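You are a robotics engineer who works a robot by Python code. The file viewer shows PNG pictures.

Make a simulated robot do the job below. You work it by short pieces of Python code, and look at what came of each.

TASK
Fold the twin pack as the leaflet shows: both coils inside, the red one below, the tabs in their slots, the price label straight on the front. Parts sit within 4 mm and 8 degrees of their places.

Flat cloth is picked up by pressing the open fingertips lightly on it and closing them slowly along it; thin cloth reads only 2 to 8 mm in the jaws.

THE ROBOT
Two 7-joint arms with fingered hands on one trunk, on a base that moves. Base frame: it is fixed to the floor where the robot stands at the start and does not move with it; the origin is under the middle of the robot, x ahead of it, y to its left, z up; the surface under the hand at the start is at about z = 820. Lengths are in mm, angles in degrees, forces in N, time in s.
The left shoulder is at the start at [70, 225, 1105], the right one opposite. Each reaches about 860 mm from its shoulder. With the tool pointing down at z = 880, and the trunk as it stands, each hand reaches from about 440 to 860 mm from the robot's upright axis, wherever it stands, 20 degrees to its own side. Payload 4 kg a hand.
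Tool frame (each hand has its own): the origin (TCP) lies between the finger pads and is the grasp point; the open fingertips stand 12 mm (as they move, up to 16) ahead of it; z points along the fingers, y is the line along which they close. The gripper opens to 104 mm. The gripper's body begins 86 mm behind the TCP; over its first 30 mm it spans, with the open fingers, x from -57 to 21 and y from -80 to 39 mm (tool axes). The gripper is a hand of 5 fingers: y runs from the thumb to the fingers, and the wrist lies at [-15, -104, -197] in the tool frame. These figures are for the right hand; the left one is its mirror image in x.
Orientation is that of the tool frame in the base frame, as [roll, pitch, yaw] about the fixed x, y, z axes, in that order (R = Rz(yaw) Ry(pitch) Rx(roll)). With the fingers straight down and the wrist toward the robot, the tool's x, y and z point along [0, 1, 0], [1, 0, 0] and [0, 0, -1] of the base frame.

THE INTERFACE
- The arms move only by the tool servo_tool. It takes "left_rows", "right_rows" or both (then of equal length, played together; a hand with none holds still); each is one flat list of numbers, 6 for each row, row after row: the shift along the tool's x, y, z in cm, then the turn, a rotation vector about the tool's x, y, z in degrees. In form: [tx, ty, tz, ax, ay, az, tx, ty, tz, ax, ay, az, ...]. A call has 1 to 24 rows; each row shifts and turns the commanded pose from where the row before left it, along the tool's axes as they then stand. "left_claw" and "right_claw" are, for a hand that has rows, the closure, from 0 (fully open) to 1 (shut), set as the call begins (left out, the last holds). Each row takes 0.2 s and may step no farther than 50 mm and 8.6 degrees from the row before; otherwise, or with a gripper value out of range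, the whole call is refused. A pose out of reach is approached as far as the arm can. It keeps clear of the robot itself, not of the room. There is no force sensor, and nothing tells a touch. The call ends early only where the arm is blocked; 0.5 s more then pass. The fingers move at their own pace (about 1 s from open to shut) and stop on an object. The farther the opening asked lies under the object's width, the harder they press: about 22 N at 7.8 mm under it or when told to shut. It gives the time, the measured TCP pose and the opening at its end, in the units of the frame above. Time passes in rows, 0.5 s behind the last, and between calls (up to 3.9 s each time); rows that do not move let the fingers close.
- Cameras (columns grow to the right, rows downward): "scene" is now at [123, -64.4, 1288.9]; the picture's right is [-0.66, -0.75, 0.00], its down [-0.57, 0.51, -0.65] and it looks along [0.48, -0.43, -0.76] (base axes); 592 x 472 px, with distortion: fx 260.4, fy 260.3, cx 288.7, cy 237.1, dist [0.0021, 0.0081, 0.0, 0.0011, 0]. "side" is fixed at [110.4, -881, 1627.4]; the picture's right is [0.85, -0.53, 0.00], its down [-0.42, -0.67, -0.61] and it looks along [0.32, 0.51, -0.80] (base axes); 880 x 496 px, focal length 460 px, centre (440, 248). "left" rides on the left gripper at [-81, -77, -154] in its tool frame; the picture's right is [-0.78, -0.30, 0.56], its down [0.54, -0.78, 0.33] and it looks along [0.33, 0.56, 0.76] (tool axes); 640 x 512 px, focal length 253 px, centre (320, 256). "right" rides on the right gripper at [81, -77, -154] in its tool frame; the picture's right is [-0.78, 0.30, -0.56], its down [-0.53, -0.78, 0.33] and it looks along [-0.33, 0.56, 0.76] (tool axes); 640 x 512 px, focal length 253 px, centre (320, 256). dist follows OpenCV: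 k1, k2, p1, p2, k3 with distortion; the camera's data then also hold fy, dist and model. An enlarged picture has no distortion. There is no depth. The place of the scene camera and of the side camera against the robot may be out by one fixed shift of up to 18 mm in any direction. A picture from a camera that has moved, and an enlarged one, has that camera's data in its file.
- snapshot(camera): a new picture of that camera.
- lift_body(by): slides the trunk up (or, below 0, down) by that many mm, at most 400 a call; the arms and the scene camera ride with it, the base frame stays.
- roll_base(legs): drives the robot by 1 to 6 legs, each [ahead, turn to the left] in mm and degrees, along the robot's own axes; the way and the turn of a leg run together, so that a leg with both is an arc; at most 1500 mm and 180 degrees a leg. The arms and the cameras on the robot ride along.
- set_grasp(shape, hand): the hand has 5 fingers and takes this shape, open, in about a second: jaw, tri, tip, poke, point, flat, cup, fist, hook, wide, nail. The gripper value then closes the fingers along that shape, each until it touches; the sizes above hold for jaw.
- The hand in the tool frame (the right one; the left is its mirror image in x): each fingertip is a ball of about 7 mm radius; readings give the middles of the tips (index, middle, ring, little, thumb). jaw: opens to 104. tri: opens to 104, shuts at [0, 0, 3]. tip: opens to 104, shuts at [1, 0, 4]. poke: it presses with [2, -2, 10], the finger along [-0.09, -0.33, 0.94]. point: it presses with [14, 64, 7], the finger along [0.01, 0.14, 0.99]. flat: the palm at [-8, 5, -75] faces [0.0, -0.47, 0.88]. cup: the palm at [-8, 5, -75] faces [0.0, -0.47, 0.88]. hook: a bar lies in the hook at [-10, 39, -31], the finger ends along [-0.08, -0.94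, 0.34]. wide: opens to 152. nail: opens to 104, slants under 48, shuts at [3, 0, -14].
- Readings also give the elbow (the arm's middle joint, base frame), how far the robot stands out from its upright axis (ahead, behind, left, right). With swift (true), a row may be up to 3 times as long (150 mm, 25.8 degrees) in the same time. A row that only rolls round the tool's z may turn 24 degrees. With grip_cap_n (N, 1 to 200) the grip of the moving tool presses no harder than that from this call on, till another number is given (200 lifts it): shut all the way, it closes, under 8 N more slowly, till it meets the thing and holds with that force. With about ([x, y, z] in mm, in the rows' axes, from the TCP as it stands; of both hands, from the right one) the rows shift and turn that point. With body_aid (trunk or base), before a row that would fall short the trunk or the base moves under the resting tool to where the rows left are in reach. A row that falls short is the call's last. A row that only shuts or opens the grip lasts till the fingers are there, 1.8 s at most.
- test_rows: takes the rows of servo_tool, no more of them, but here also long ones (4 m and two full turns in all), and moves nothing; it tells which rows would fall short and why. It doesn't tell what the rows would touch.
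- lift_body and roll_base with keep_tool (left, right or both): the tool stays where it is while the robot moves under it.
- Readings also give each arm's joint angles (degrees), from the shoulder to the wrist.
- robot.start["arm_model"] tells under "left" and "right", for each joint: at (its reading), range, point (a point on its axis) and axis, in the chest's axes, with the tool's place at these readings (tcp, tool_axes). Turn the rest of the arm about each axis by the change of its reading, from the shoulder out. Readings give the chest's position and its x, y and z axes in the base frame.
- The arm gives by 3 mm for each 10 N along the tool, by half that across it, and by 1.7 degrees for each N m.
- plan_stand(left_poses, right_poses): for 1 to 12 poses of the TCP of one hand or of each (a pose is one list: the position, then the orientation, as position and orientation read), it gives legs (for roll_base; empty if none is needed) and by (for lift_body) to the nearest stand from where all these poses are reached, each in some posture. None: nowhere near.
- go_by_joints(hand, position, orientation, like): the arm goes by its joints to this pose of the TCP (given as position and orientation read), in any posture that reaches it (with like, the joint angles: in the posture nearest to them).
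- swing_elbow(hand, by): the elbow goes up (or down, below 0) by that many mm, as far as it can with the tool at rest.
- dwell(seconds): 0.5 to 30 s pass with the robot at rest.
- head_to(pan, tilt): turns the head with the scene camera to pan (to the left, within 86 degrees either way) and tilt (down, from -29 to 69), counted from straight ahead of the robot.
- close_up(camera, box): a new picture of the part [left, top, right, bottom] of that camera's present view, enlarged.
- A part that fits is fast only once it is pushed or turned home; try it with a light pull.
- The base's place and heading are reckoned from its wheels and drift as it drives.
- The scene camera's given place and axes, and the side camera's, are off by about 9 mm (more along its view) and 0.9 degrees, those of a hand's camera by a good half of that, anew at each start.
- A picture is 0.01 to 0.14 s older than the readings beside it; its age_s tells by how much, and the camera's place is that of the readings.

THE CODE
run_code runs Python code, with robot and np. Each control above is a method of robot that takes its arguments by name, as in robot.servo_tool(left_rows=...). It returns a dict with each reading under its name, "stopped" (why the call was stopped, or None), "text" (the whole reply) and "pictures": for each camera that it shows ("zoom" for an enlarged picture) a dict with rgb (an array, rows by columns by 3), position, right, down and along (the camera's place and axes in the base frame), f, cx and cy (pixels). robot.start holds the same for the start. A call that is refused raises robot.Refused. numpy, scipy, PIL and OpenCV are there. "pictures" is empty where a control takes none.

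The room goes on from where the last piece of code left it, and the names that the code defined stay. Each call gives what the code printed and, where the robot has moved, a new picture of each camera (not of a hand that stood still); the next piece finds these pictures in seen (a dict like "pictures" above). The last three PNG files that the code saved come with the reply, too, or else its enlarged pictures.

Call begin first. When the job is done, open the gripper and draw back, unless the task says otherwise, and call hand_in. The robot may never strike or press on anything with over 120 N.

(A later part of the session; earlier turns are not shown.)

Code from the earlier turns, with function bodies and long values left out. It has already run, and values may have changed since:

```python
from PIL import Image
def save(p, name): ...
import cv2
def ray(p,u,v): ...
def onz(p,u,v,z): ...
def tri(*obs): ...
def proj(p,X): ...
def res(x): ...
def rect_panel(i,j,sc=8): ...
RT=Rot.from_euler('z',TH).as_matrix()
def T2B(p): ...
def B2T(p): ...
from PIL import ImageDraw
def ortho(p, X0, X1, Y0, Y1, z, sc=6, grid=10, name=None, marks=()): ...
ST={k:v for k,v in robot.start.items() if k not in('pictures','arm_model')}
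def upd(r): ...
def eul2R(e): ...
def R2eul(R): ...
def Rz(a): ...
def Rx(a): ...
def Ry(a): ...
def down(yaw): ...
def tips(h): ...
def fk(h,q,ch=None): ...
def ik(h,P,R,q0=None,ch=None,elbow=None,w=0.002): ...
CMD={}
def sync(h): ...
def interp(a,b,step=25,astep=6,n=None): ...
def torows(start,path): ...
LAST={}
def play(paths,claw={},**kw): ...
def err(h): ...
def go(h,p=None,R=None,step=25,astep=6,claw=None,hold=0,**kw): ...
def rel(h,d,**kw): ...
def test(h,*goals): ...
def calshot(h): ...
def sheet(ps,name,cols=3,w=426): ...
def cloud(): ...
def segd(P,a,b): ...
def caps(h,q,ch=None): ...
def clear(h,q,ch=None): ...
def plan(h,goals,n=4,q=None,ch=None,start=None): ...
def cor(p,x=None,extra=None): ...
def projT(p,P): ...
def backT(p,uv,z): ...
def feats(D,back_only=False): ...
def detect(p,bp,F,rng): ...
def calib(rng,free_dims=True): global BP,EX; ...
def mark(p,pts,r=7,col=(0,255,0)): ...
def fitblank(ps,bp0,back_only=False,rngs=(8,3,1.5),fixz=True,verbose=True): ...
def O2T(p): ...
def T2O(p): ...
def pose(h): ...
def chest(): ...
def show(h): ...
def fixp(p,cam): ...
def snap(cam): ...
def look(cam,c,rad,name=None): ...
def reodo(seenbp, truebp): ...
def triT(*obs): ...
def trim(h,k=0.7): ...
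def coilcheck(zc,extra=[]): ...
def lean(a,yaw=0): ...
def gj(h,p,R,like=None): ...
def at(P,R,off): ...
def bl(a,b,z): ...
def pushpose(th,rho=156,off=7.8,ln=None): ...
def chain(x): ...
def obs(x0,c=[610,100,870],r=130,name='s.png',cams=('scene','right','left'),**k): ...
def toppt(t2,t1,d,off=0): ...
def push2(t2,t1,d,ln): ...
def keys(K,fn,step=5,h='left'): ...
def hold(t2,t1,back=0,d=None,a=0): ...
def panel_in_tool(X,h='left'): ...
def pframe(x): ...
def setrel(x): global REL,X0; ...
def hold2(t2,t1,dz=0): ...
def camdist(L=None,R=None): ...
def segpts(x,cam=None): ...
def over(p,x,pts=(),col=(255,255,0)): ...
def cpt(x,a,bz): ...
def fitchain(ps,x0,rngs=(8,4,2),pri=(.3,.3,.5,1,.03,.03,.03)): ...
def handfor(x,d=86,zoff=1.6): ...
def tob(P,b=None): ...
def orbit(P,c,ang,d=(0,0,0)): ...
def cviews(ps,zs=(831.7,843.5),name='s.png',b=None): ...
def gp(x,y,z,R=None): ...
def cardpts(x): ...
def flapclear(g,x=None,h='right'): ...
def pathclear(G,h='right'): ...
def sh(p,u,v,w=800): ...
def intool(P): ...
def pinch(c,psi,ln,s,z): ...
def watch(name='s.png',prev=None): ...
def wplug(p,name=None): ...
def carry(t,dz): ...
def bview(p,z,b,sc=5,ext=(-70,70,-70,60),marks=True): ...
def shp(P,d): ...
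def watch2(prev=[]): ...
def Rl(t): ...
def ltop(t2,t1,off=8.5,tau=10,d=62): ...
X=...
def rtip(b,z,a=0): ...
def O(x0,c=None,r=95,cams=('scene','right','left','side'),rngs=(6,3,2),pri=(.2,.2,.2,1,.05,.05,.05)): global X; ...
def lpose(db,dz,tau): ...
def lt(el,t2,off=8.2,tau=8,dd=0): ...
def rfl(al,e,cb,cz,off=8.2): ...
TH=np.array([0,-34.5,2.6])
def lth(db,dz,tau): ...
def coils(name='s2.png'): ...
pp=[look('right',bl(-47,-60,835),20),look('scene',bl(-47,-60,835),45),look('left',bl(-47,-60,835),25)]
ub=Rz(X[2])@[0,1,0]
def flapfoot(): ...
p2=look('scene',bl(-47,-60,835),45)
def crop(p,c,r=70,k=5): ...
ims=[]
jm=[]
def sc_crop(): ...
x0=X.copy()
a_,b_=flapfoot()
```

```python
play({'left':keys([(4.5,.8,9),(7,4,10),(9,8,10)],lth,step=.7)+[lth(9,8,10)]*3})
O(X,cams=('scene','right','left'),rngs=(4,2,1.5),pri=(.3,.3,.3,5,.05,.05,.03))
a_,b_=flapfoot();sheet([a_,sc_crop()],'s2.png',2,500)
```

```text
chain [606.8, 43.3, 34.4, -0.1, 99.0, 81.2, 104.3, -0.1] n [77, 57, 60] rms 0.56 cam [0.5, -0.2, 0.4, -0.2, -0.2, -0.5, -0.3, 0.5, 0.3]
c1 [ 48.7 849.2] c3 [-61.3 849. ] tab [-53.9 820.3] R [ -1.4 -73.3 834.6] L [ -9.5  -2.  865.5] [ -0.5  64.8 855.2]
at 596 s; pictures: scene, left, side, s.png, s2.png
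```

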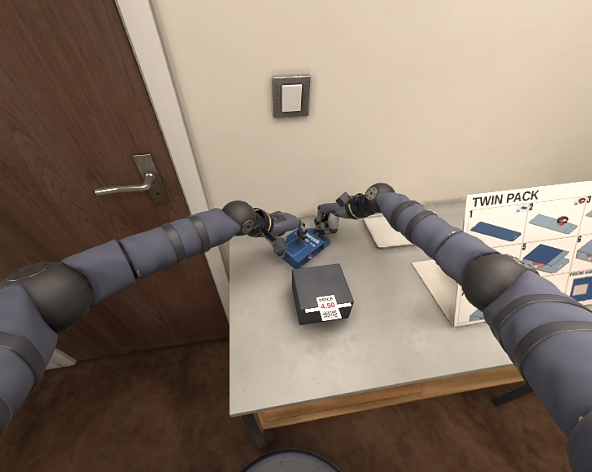

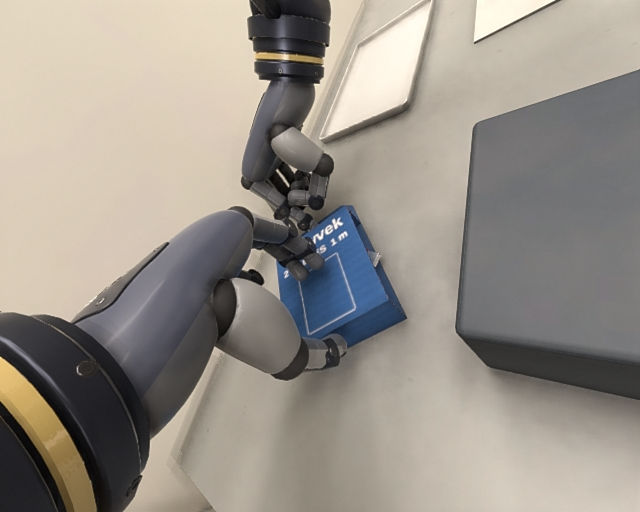

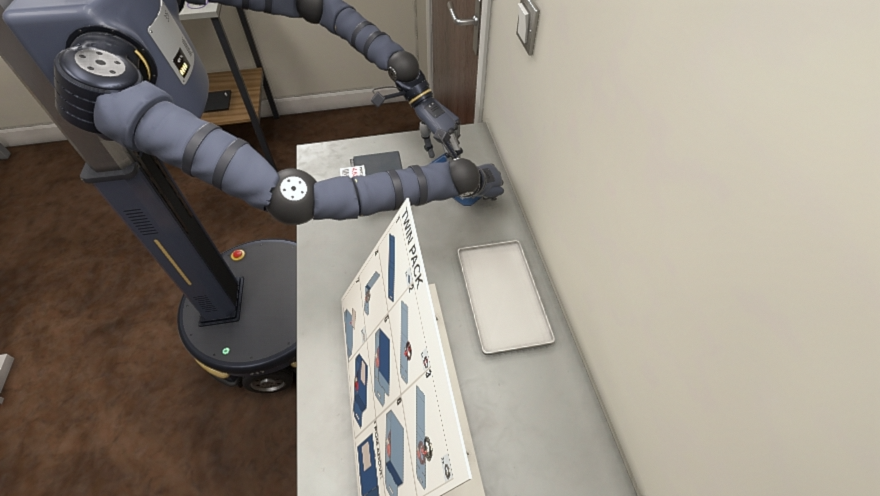

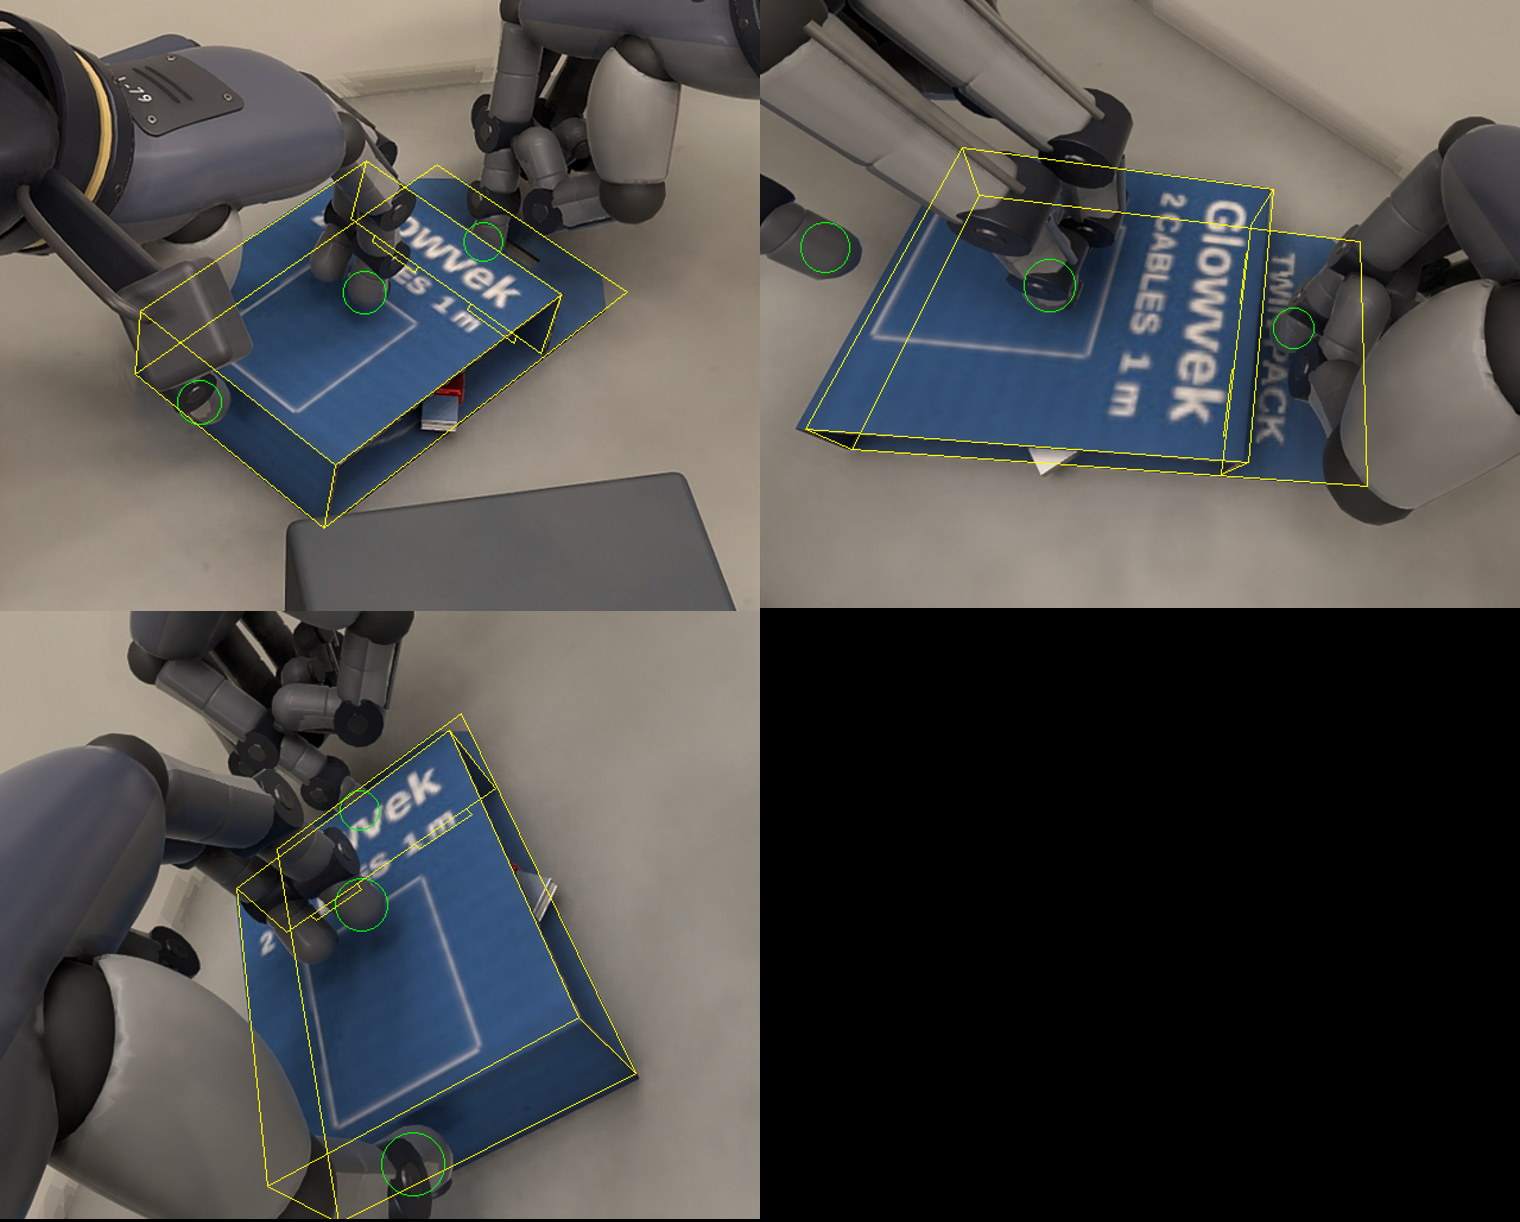

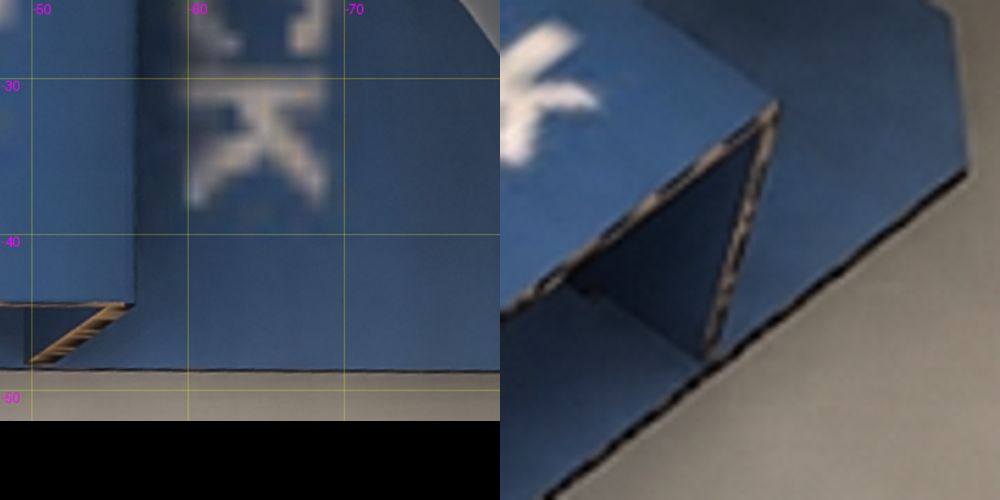

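```python
B=np.array([X[0],X[1],X[2],821.7])
rel('left',ub*12+[0,0,40],step=8)
p0,R0=CMD['right'];go('right',p0-ub*12+[0,0,40],R0,step=6)
G=[((620,-62,905),Rz(10)@lean(-16)),((530,-105,935),lean(-4)),((470,-122,900),lean(-5))]
plan('right',G)
for g in G: go('right',*g,step=18,astep=4)
O(X,rngs=(4,2,1.5),pri=(.3,.3,.3,5,.05,.05,.03))
ps=[look('right',bl(-47,-57,835),25),look('right',bl(-47,52,835),25),look('side',bl(-30,-57,835),45),look('right',bl(-47,0,835),60)]
sheet(ps,'s2.png',2,760)
```

```text
[ 63.  43. -65.  77.  72. -51.  22.] e 0.0 elb [ 246. -275. 1095.] {'leaflet': (24, 'fore'), 'disp': (130, 'wrist'), 'table': (100, 'palm'), 'wall': (64, 'palm'), 'stand': (202, 'wrist')}
[ 61.  58. -66. 106.  51. -64.  50.] e 0.0 elb [ 186. -331. 1120.] {'leaflet': (40, 'fore'), 'disp': (120, 'palm'), 'table': (137, 'palm'), 'wall': (123, 'palm'), 'stand': (205, 'palm')}
[ 54.  68. -68. 116.  47. -57.  56.] e 0.0 elb [ 134. -358. 1127.] {'leaflet': (73, 'wrist'), 'disp': (101, 'palm'), 'table': (128, 'palm'), 'wall': (210, 'palm'), 'stand': (165, 'palm')}
chain [608.3, 42.5, 34.5, -0.2, 98.2, 81.9, 101.0, 0.4] n [88, 104, 60, 104] rms 0.58 cam [-0.2, 0.3, -0.7, 0.2, -0.1, -0.6, -1.4, -0.2, -0.8, 0.2, -0.0, 0.0]
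c1 [ 49.1 849.2] c3 [-60.9 849.2] tab [-55.2 820.2] R [-208.2  -56.   897.1] L [-10.3  10.6 905.1] [ -1.2  77.4 894.8]
at 603 s; pictures: scene, right, left, side, s.png, s2.png
```

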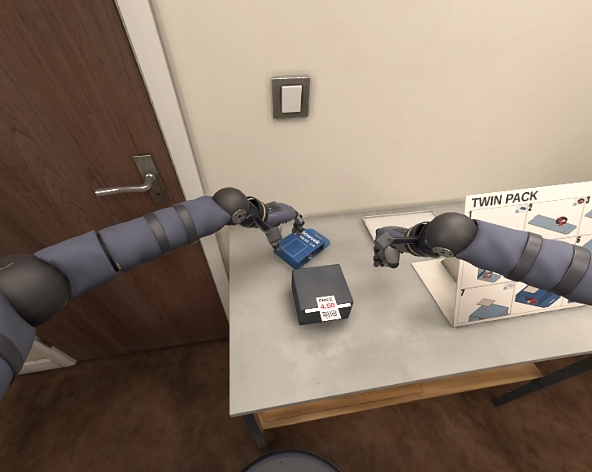

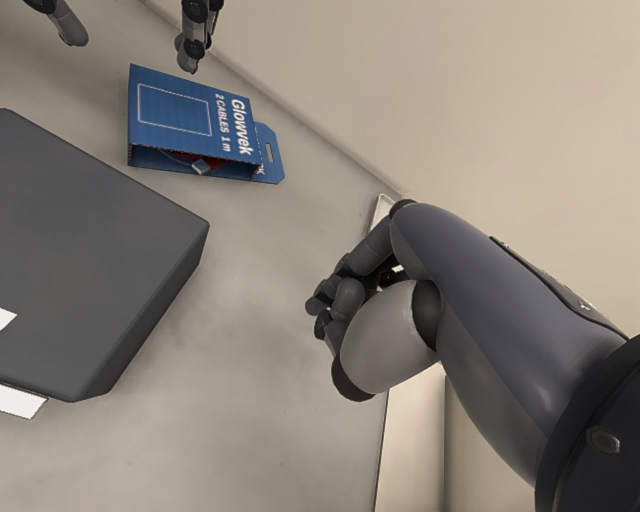

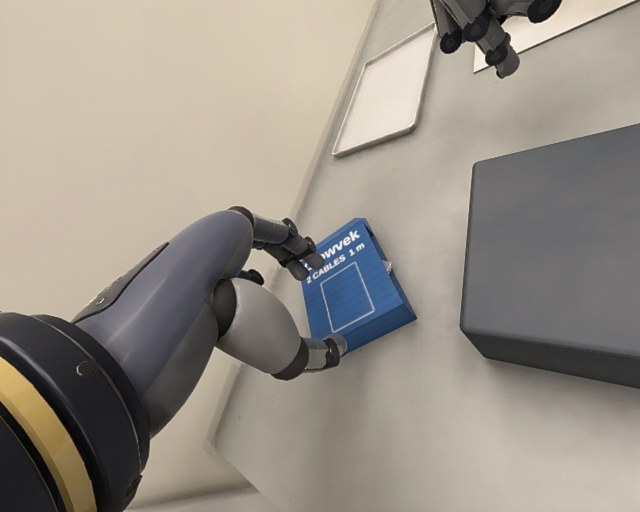

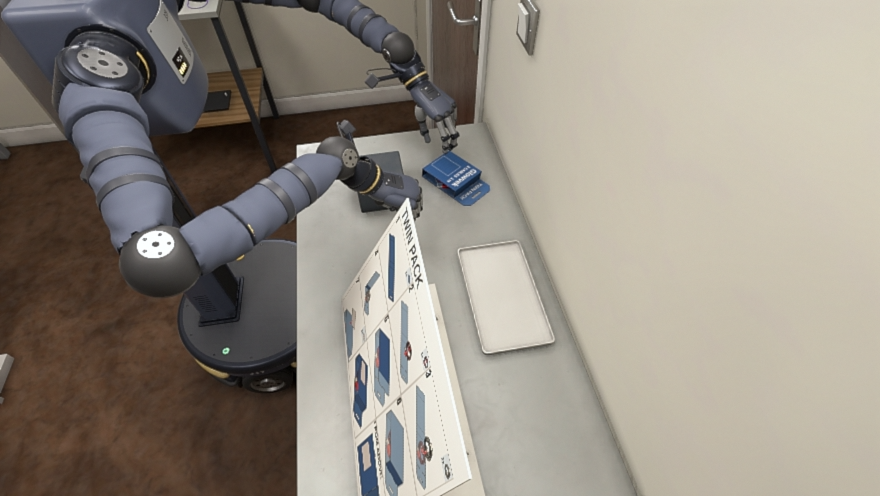

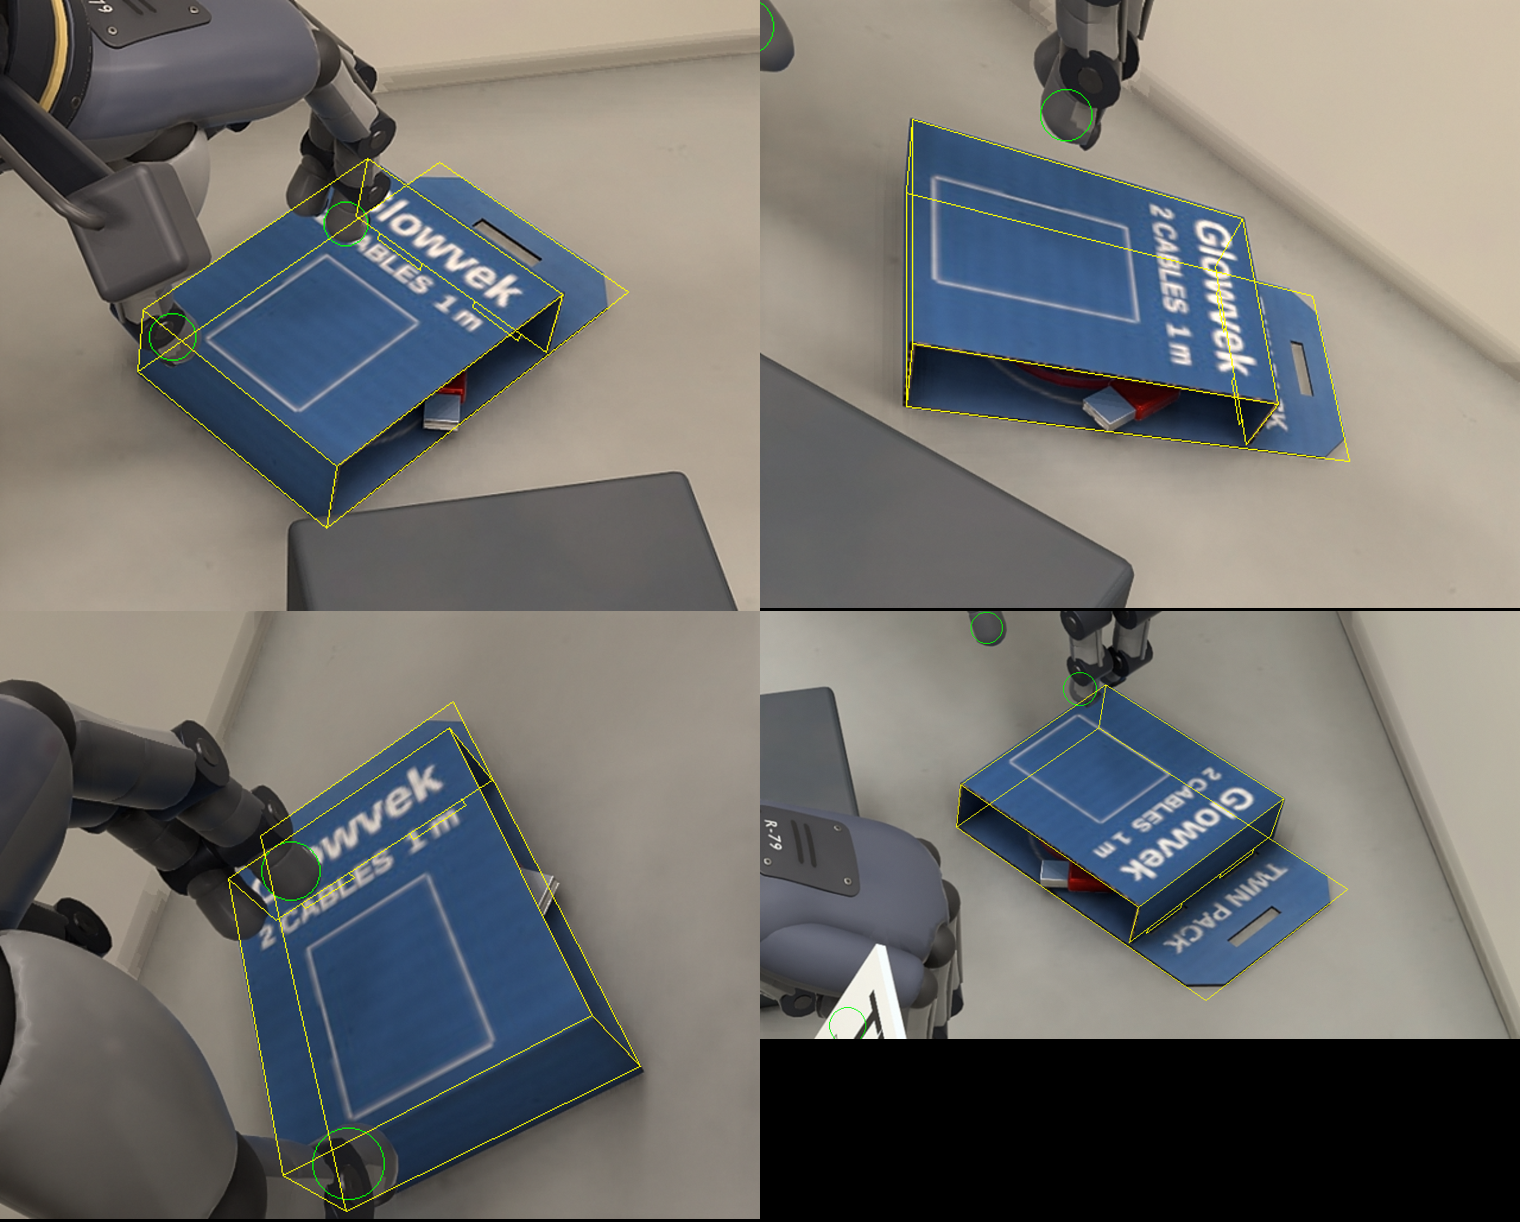

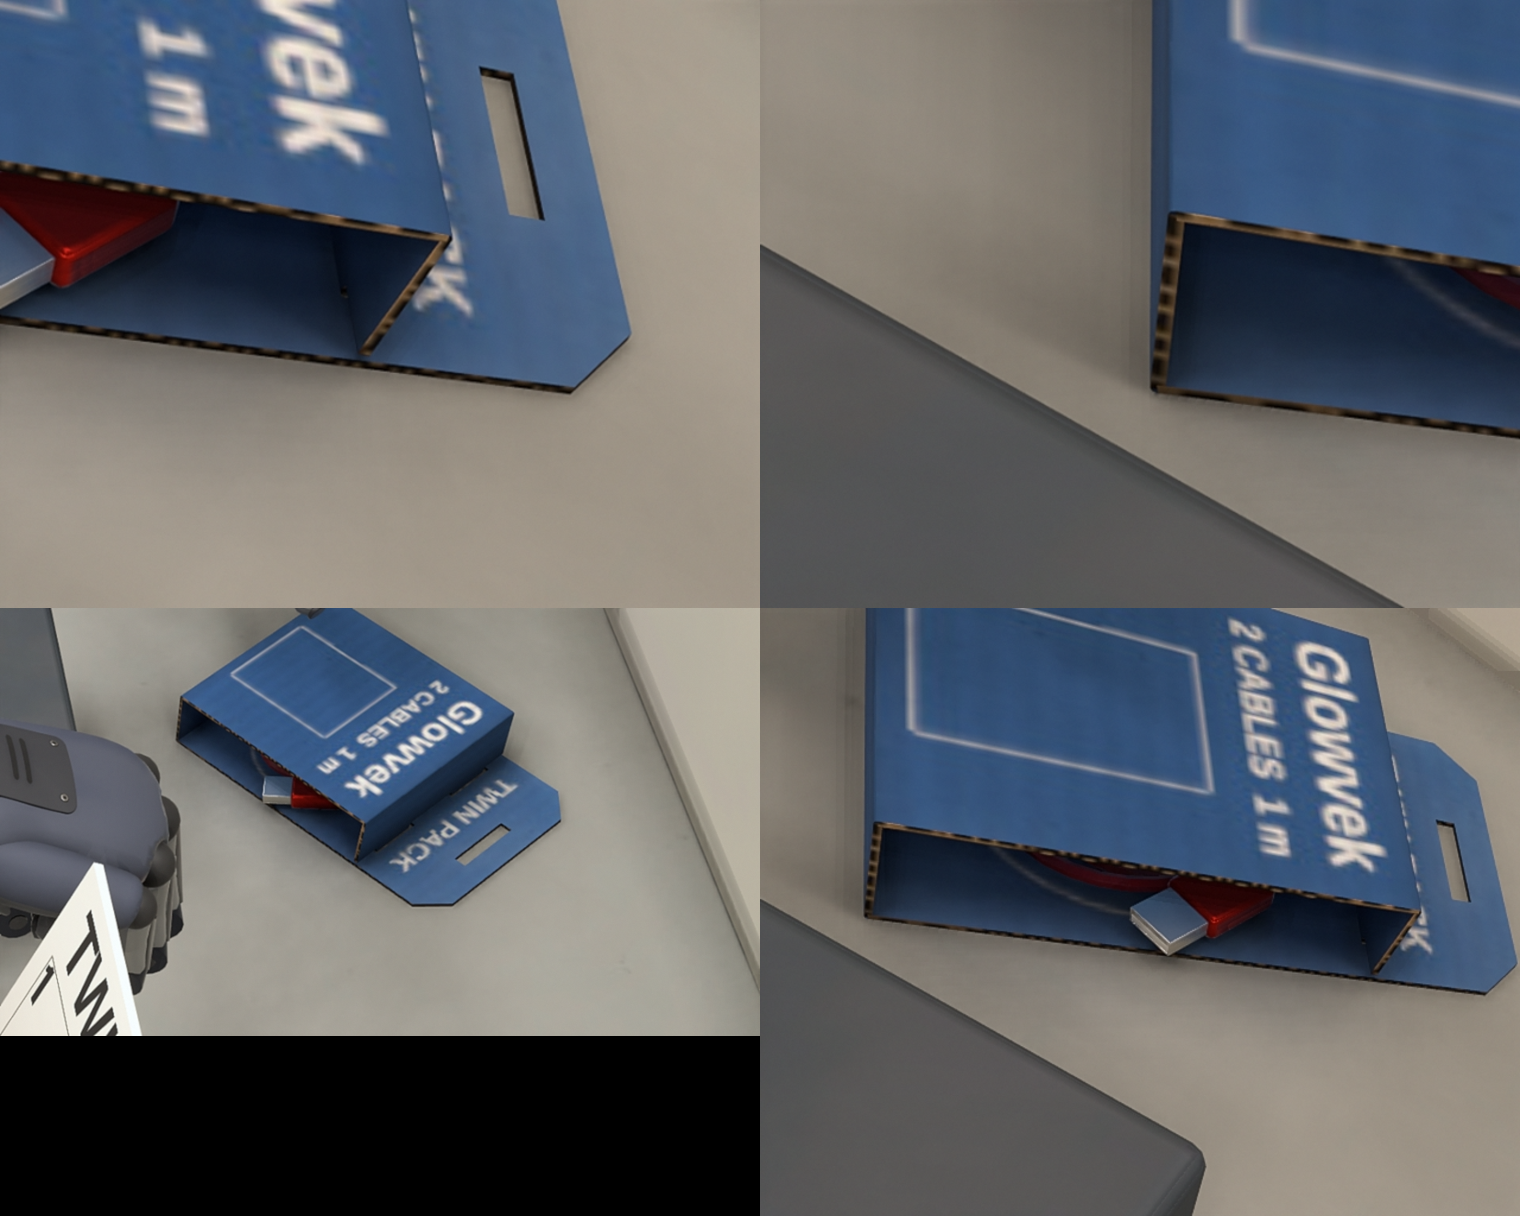

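```python
def sview(p,x,a=-47,sc=10,ext=(-75,65,815,856),dd=(0,0,0)):
    b0,b1,z0,z1=ext;W=int((b1-b0)*sc);H=int((z1-z0)*sc);q=cor(p)
    bb,zz=np.meshgrid(b1-np.arange(W)/sc,z1-np.arange(H)/sc)
    xy=np.stack([np.full_like(bb,a),bb],-1)@Rz(x[2])[:2,:2].T+x[:2]
    P=(np.concatenate([xy,zz[...,None]],-1)+dd)@RT.T
    d=P-q['position'];w=d@q['along'];u=(q['cx']+q['f']*(d@q['right'])/w).astype(np.float32);v=(q['cy']+q.get('fy',q['f'])*(d@q['down'])/w).astype(np.float32)
    im=Image.fromarray(cv2.remap(np.ascontiguousarray(q['rgb']).astype(np.uint8),u,v,cv2.INTER_CUBIC));dr=ImageDraw.Draw(im,'RGBA')
    for z in range(820,int(z1)+1,10): dr.line([(0,(z1-z)*sc),(W,(z1-z)*sc)],fill=(255,255,0,60));dr.text((1,(z1-z)*sc),str(z),fill=(255,0,255,255))
    for y in range(int(np.ceil(b0/10))*10,int(b1)+1,10): dr.line([((b1-y)*sc,0),((b1-y)*sc,H)],fill=(255,255,0,60));dr.text(((b1-y)*sc+1,1),str(y),fill=(255,0,255,255))
    return im
def sides(name='s2.png',cams=('right','side','scene')):
    ims=[]
    for c in cams:
        d=[p['dd'] for p in LAST['ps'] if p['cam']==c][0]
        ims.append(sview(look(c,bl(-47,-5,835),62),X,dd=d))
    sheet(ims,name,1,1400)
sides()
```

```text
at 603 s; pictures: s2.png
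```

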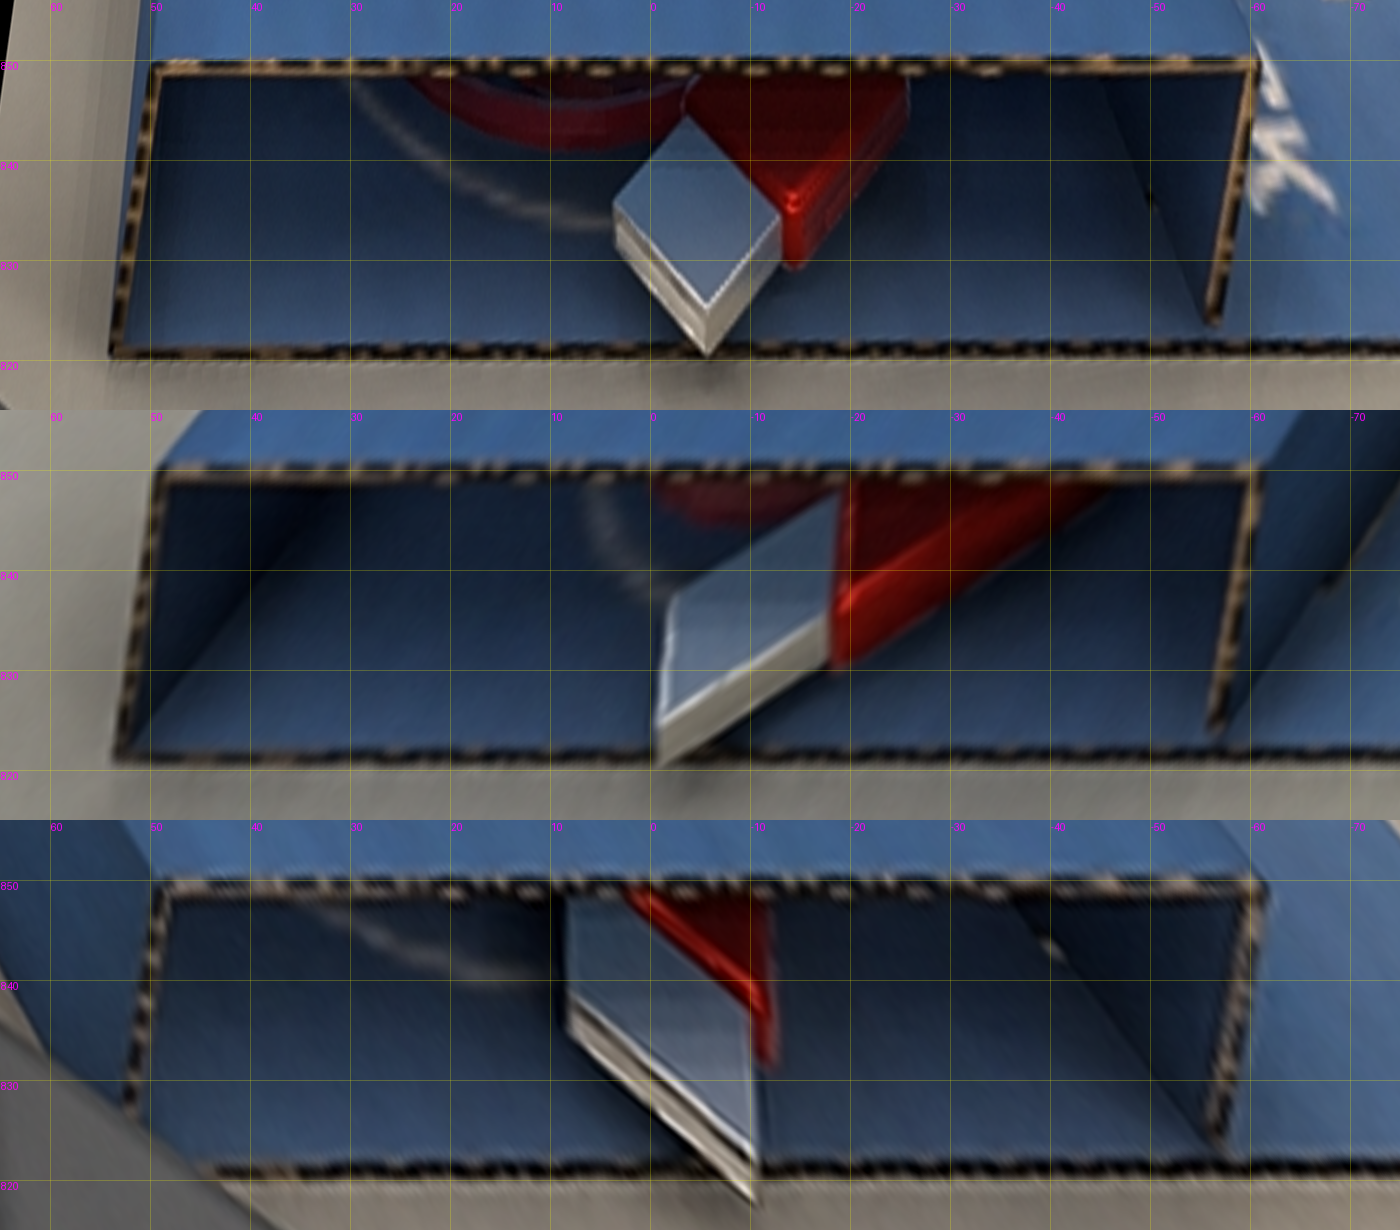

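```python
B=np.array([608.2,42.5,34.5,821.7]);ub=Rz(B[2])@[0,1,0]
def lthb(b_,z,tau): return at(bl(0,b_,z),Rl(tau),TH)
G=[lthb(76,870,26),lthb(68,835,27),lthb(64.5,831.5,27)]
plan('left',G);print(test('left',*G))
for g,s in zip(G,(8,5,1.5)): go('left',*g,step=s,astep=3)
G=[((530,-100,935),lean(-4)),((610,-62,910),Rz(10)@lean(-16)),rtip(-88,868),rtip(-73,843,-1)]
for g,s in zip(G,(18,15,10,5)): go('right',*g,step=s,astep=4)
go('left',*lthb(62.3,831.5,27),step=.8,hold=1)
X[4:7]=98.3,81.7,98.6
O(X,cams=('scene','right','left'),rngs=(4,2,1.5),pri=(.3,.3,.3,5,.05,.05,.03))
```

```text
[ 63.  21. -82.  78.  59. -20.   8.] e 0.0 elb [ 316.  489. 1066.] {'leaflet': (358, 'palm'), 'disp': (80, 'palm'), 'table': (111, 'palm'), 'wall': (143, 'palm'), 'stand': (372, 'palm')}
[ 61.  19. -85.  72.  61. -14.   4.] e 0.0 elb [ 314.  474. 1055.] {'leaflet': (374, 'palm'), 'disp': (55, 'cam'), 'table': (76, 'palm'), 'wall': (150, 'palm'), 'stand': (364, 'palm')}
[ 62.  18. -86.  71.  62. -13.   4.] e 0.0 elb [ 316.  470. 1056.] {'leaflet': (375, 'palm'), 'disp': (51, 'cam'), 'table': (73, 'palm'), 'wall': (148, 'palm'), 'stand': (361, 'palm')}
every row is in reach
left fingertips at the last pose, as now bent (base frame): [[573.0, -181.0, 861.0], [590.0, -176.0, 861.0], [592.0, -111.0, 896.0], [602.0, -105.0, 901.0], [568.0, -119.0, 831.0]]
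chain [607.3, 43.2, 34.4, -0.2, 99.4, 80.8, 103.8, 0.0] n [74, 69, 64] rms 0.64 cam [0.4, -0.3, 0.2, 0.2, -0.2, -1.0, -0.6, 0.6, -0.4]
c1 [ 48.6 849. ] c3 [-61.4 849.1] tab [-54.4 820.4] R [ -3.5 -74.1 843.2] L [ -9.3   0.4 861.1] [ -0.1  61.4 831.8]
at 616 s; pictures: scene, right, left, side, s.png
```

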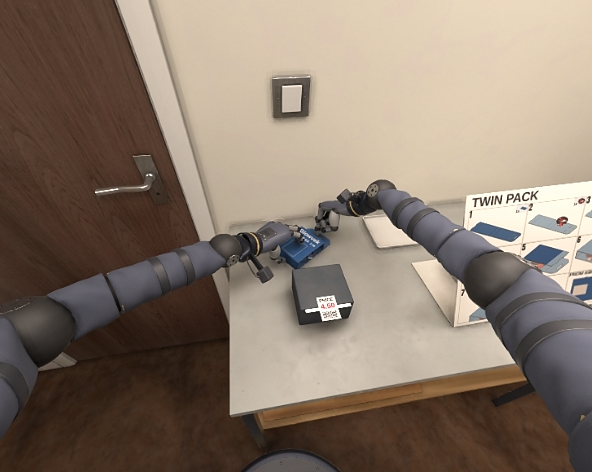

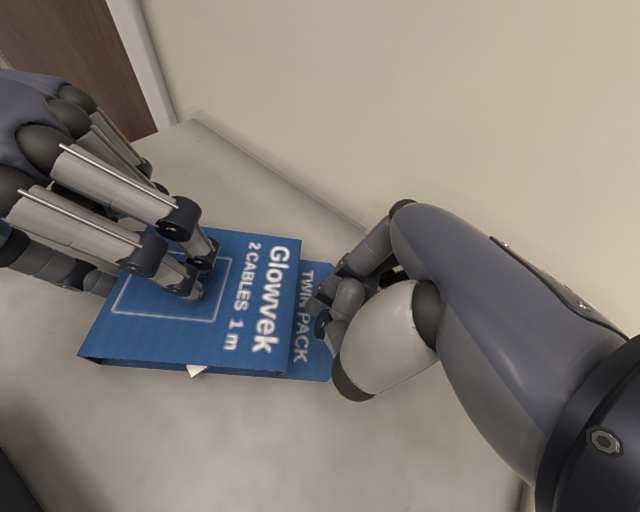

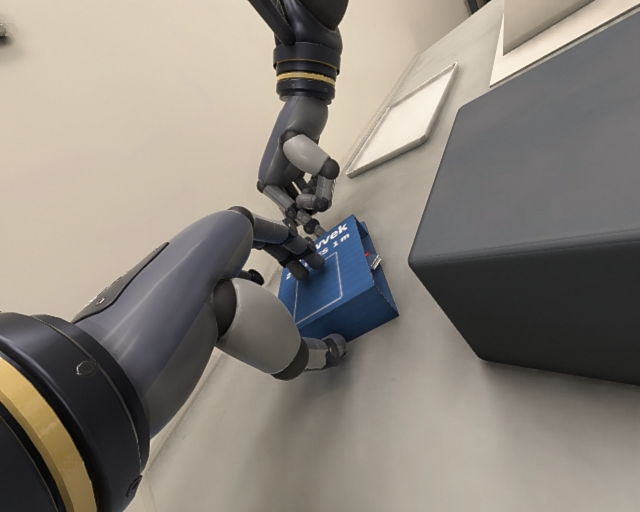

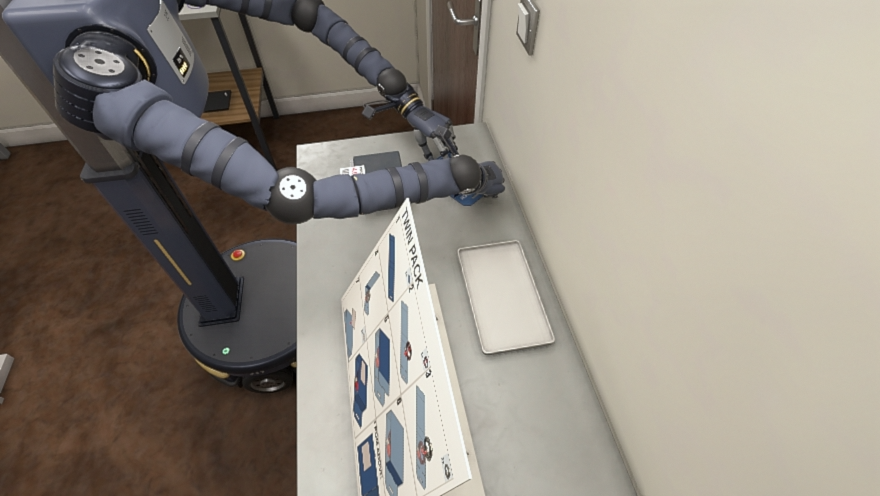

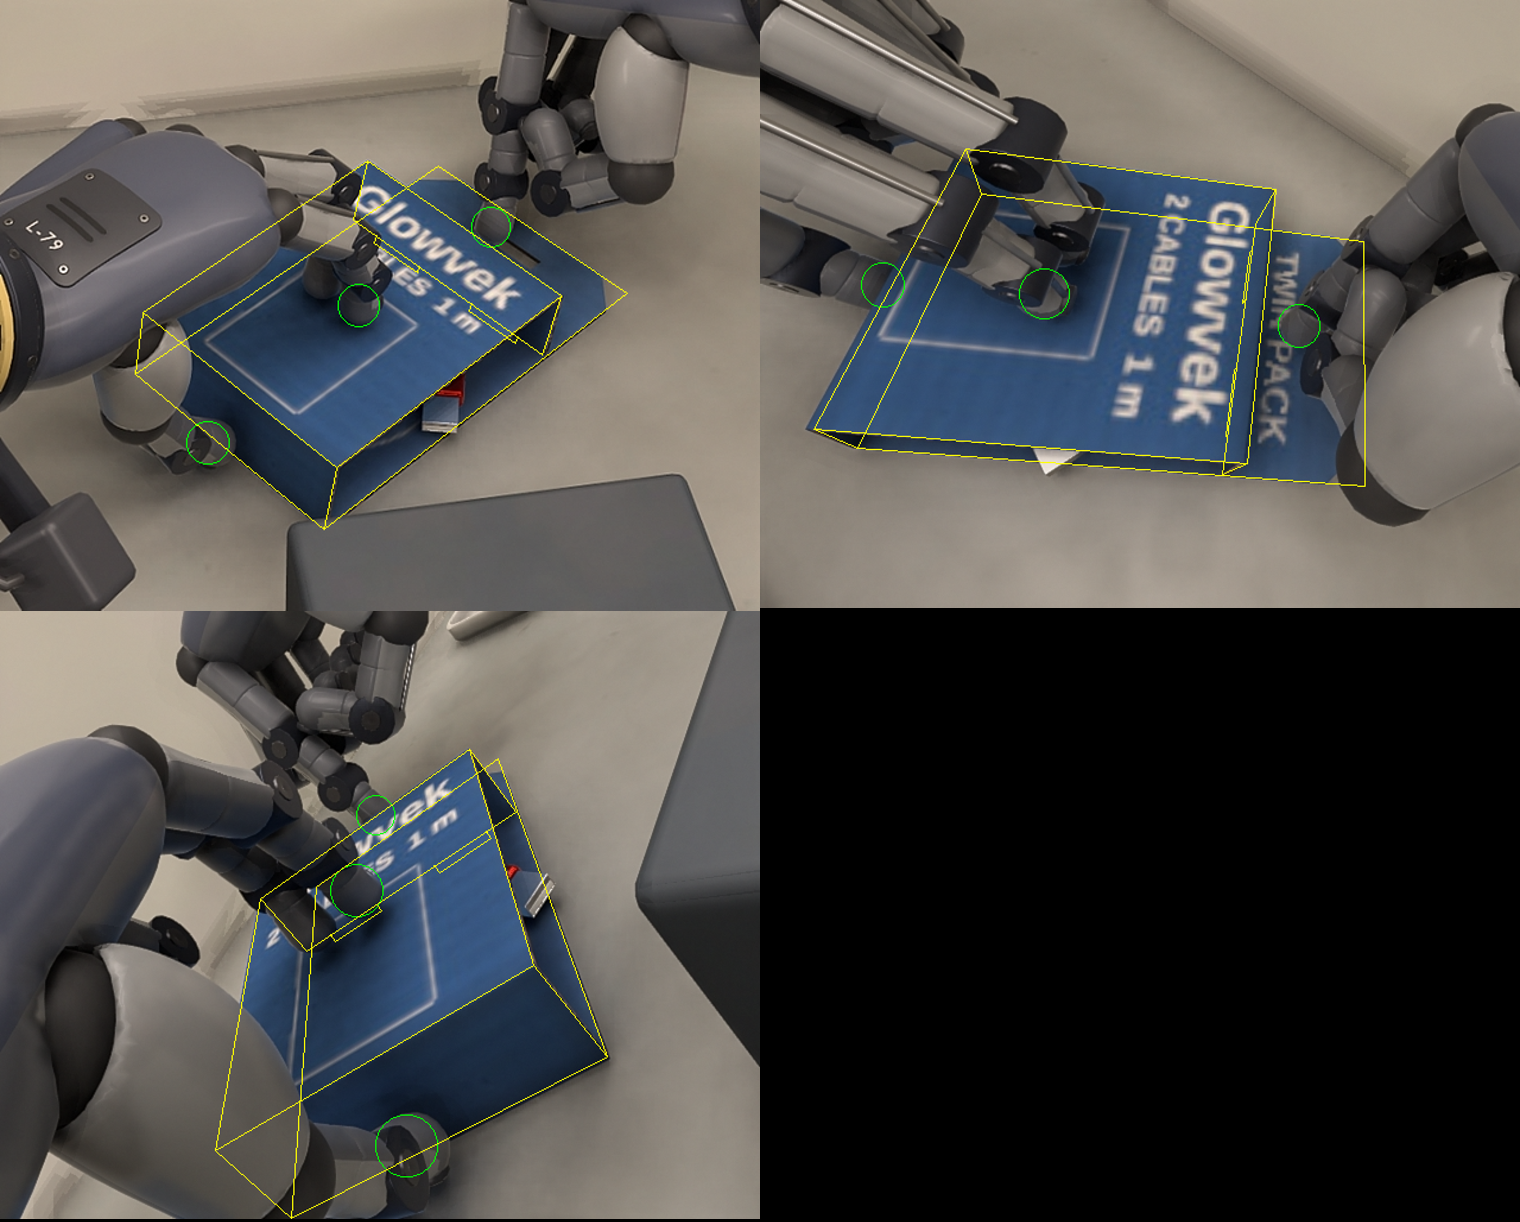

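```python
b=np.array([607.5,43,34.4])
def lean_view(): return sview(look('scene',bl(-47,-5,835),62),b,dd=(0.3,-.3,0.2))
ims=[lean_view()]
for bb_ in (-67,-64.5,-62):
    go('right',*rtip(bb_,843,2),step=.8,hold=1)
    ims.append(lean_view())
    print(bb_,err('right')[0].round(1),tob(tips('right')[0]).round(1),err('left')[0].round(1),tob(tips('left')[4]).round(1))
sheet(ims,'s2.png',1,1200)
```

```text
-67 [ 1.5 -1.4  1. ] [  1.5 -68.2 844. ] [-0.3  0.4  0.4] [ -0.3  62.5 831.8]
-64.5 [-0.1  0.8  1.3] [  3.3 -63.6 843.5] [-0.4  0.4  0.4] [ -0.2  62.6 831.8]
-62 [-0.1 -1.3  0.2] [  0.8 -62.7 843.7] [-0.5  0.6  0.8] [  0.   63.6 830.3]
at 621 s; pictures: scene, right, side, s2.png
```

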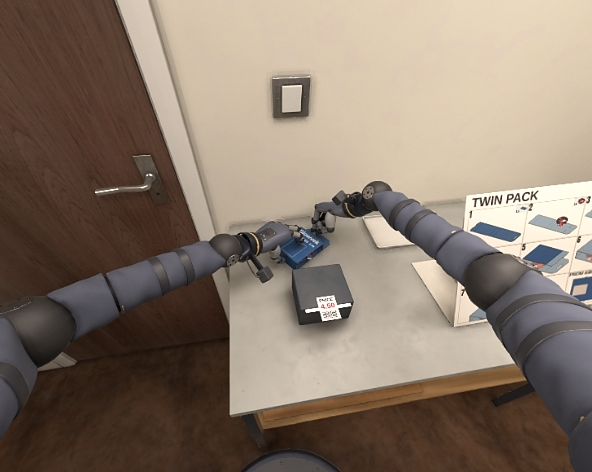

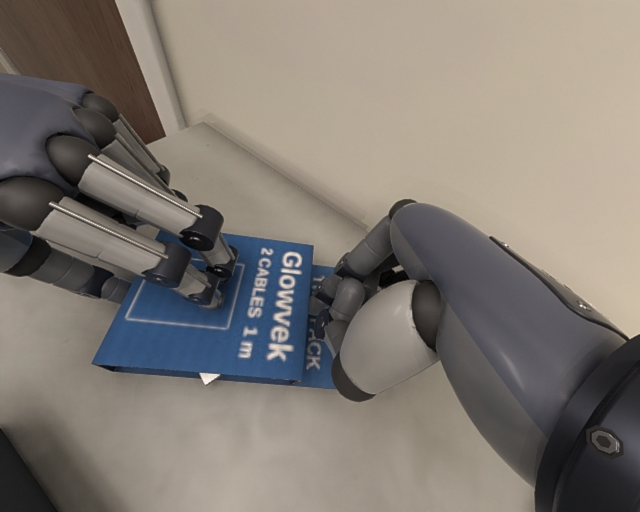

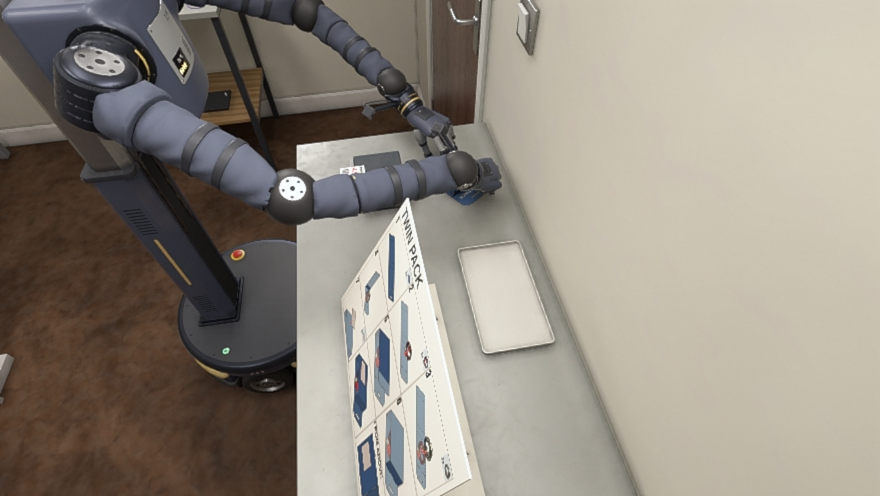

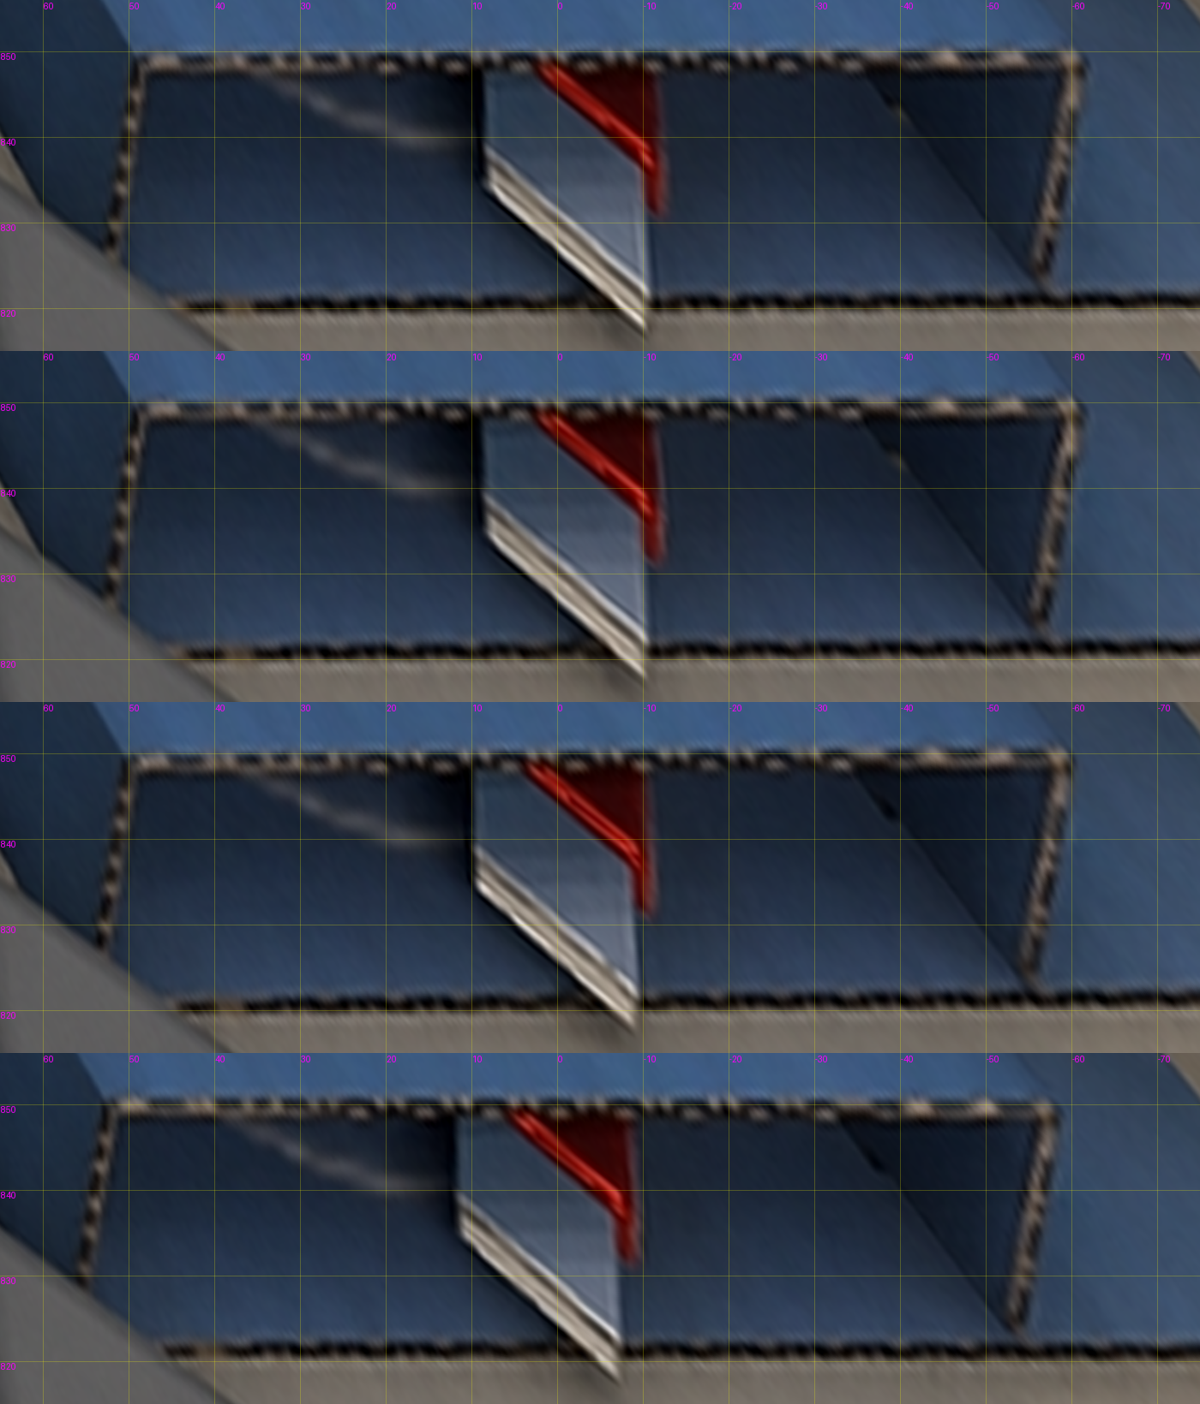

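```python
ims=[ims[-1]]
for bb_ in (-60.5,-59):
    go('right',*rtip(bb_,843,2),step=.6,hold=2)
    ims.append(lean_view())
    print(bb_,err('right')[0].round(1),tob(tips('right')[0]).round(1),np.round(ST['right_fingertips'][0],1),err('left')[0].round(1),tob(tips('left')[4]).round(1),np.round(ST['left_fingertips'][4],1))
sheet(ims,'s2.png',1,1200)
```

```text
-60.5 [ 0.2 -1.   0.2] [  3.2 -61.3 842.3] [1.8 1.7 3.2] [-0.5  0.8  0.3] [  0.1  63.7 831.7] [  0.  -34.9   2.6]
-59 [ 0.5 -2.1  0.7] [  0.8 -59.7 842.9] [ 2.5 -0.7  3.4] [-1.2  1.5 -0.4] [ -0.1  64.7 831. ] [  0.  -34.9   2.6]
at 624 s; pictures: scene, side, s2.png
```

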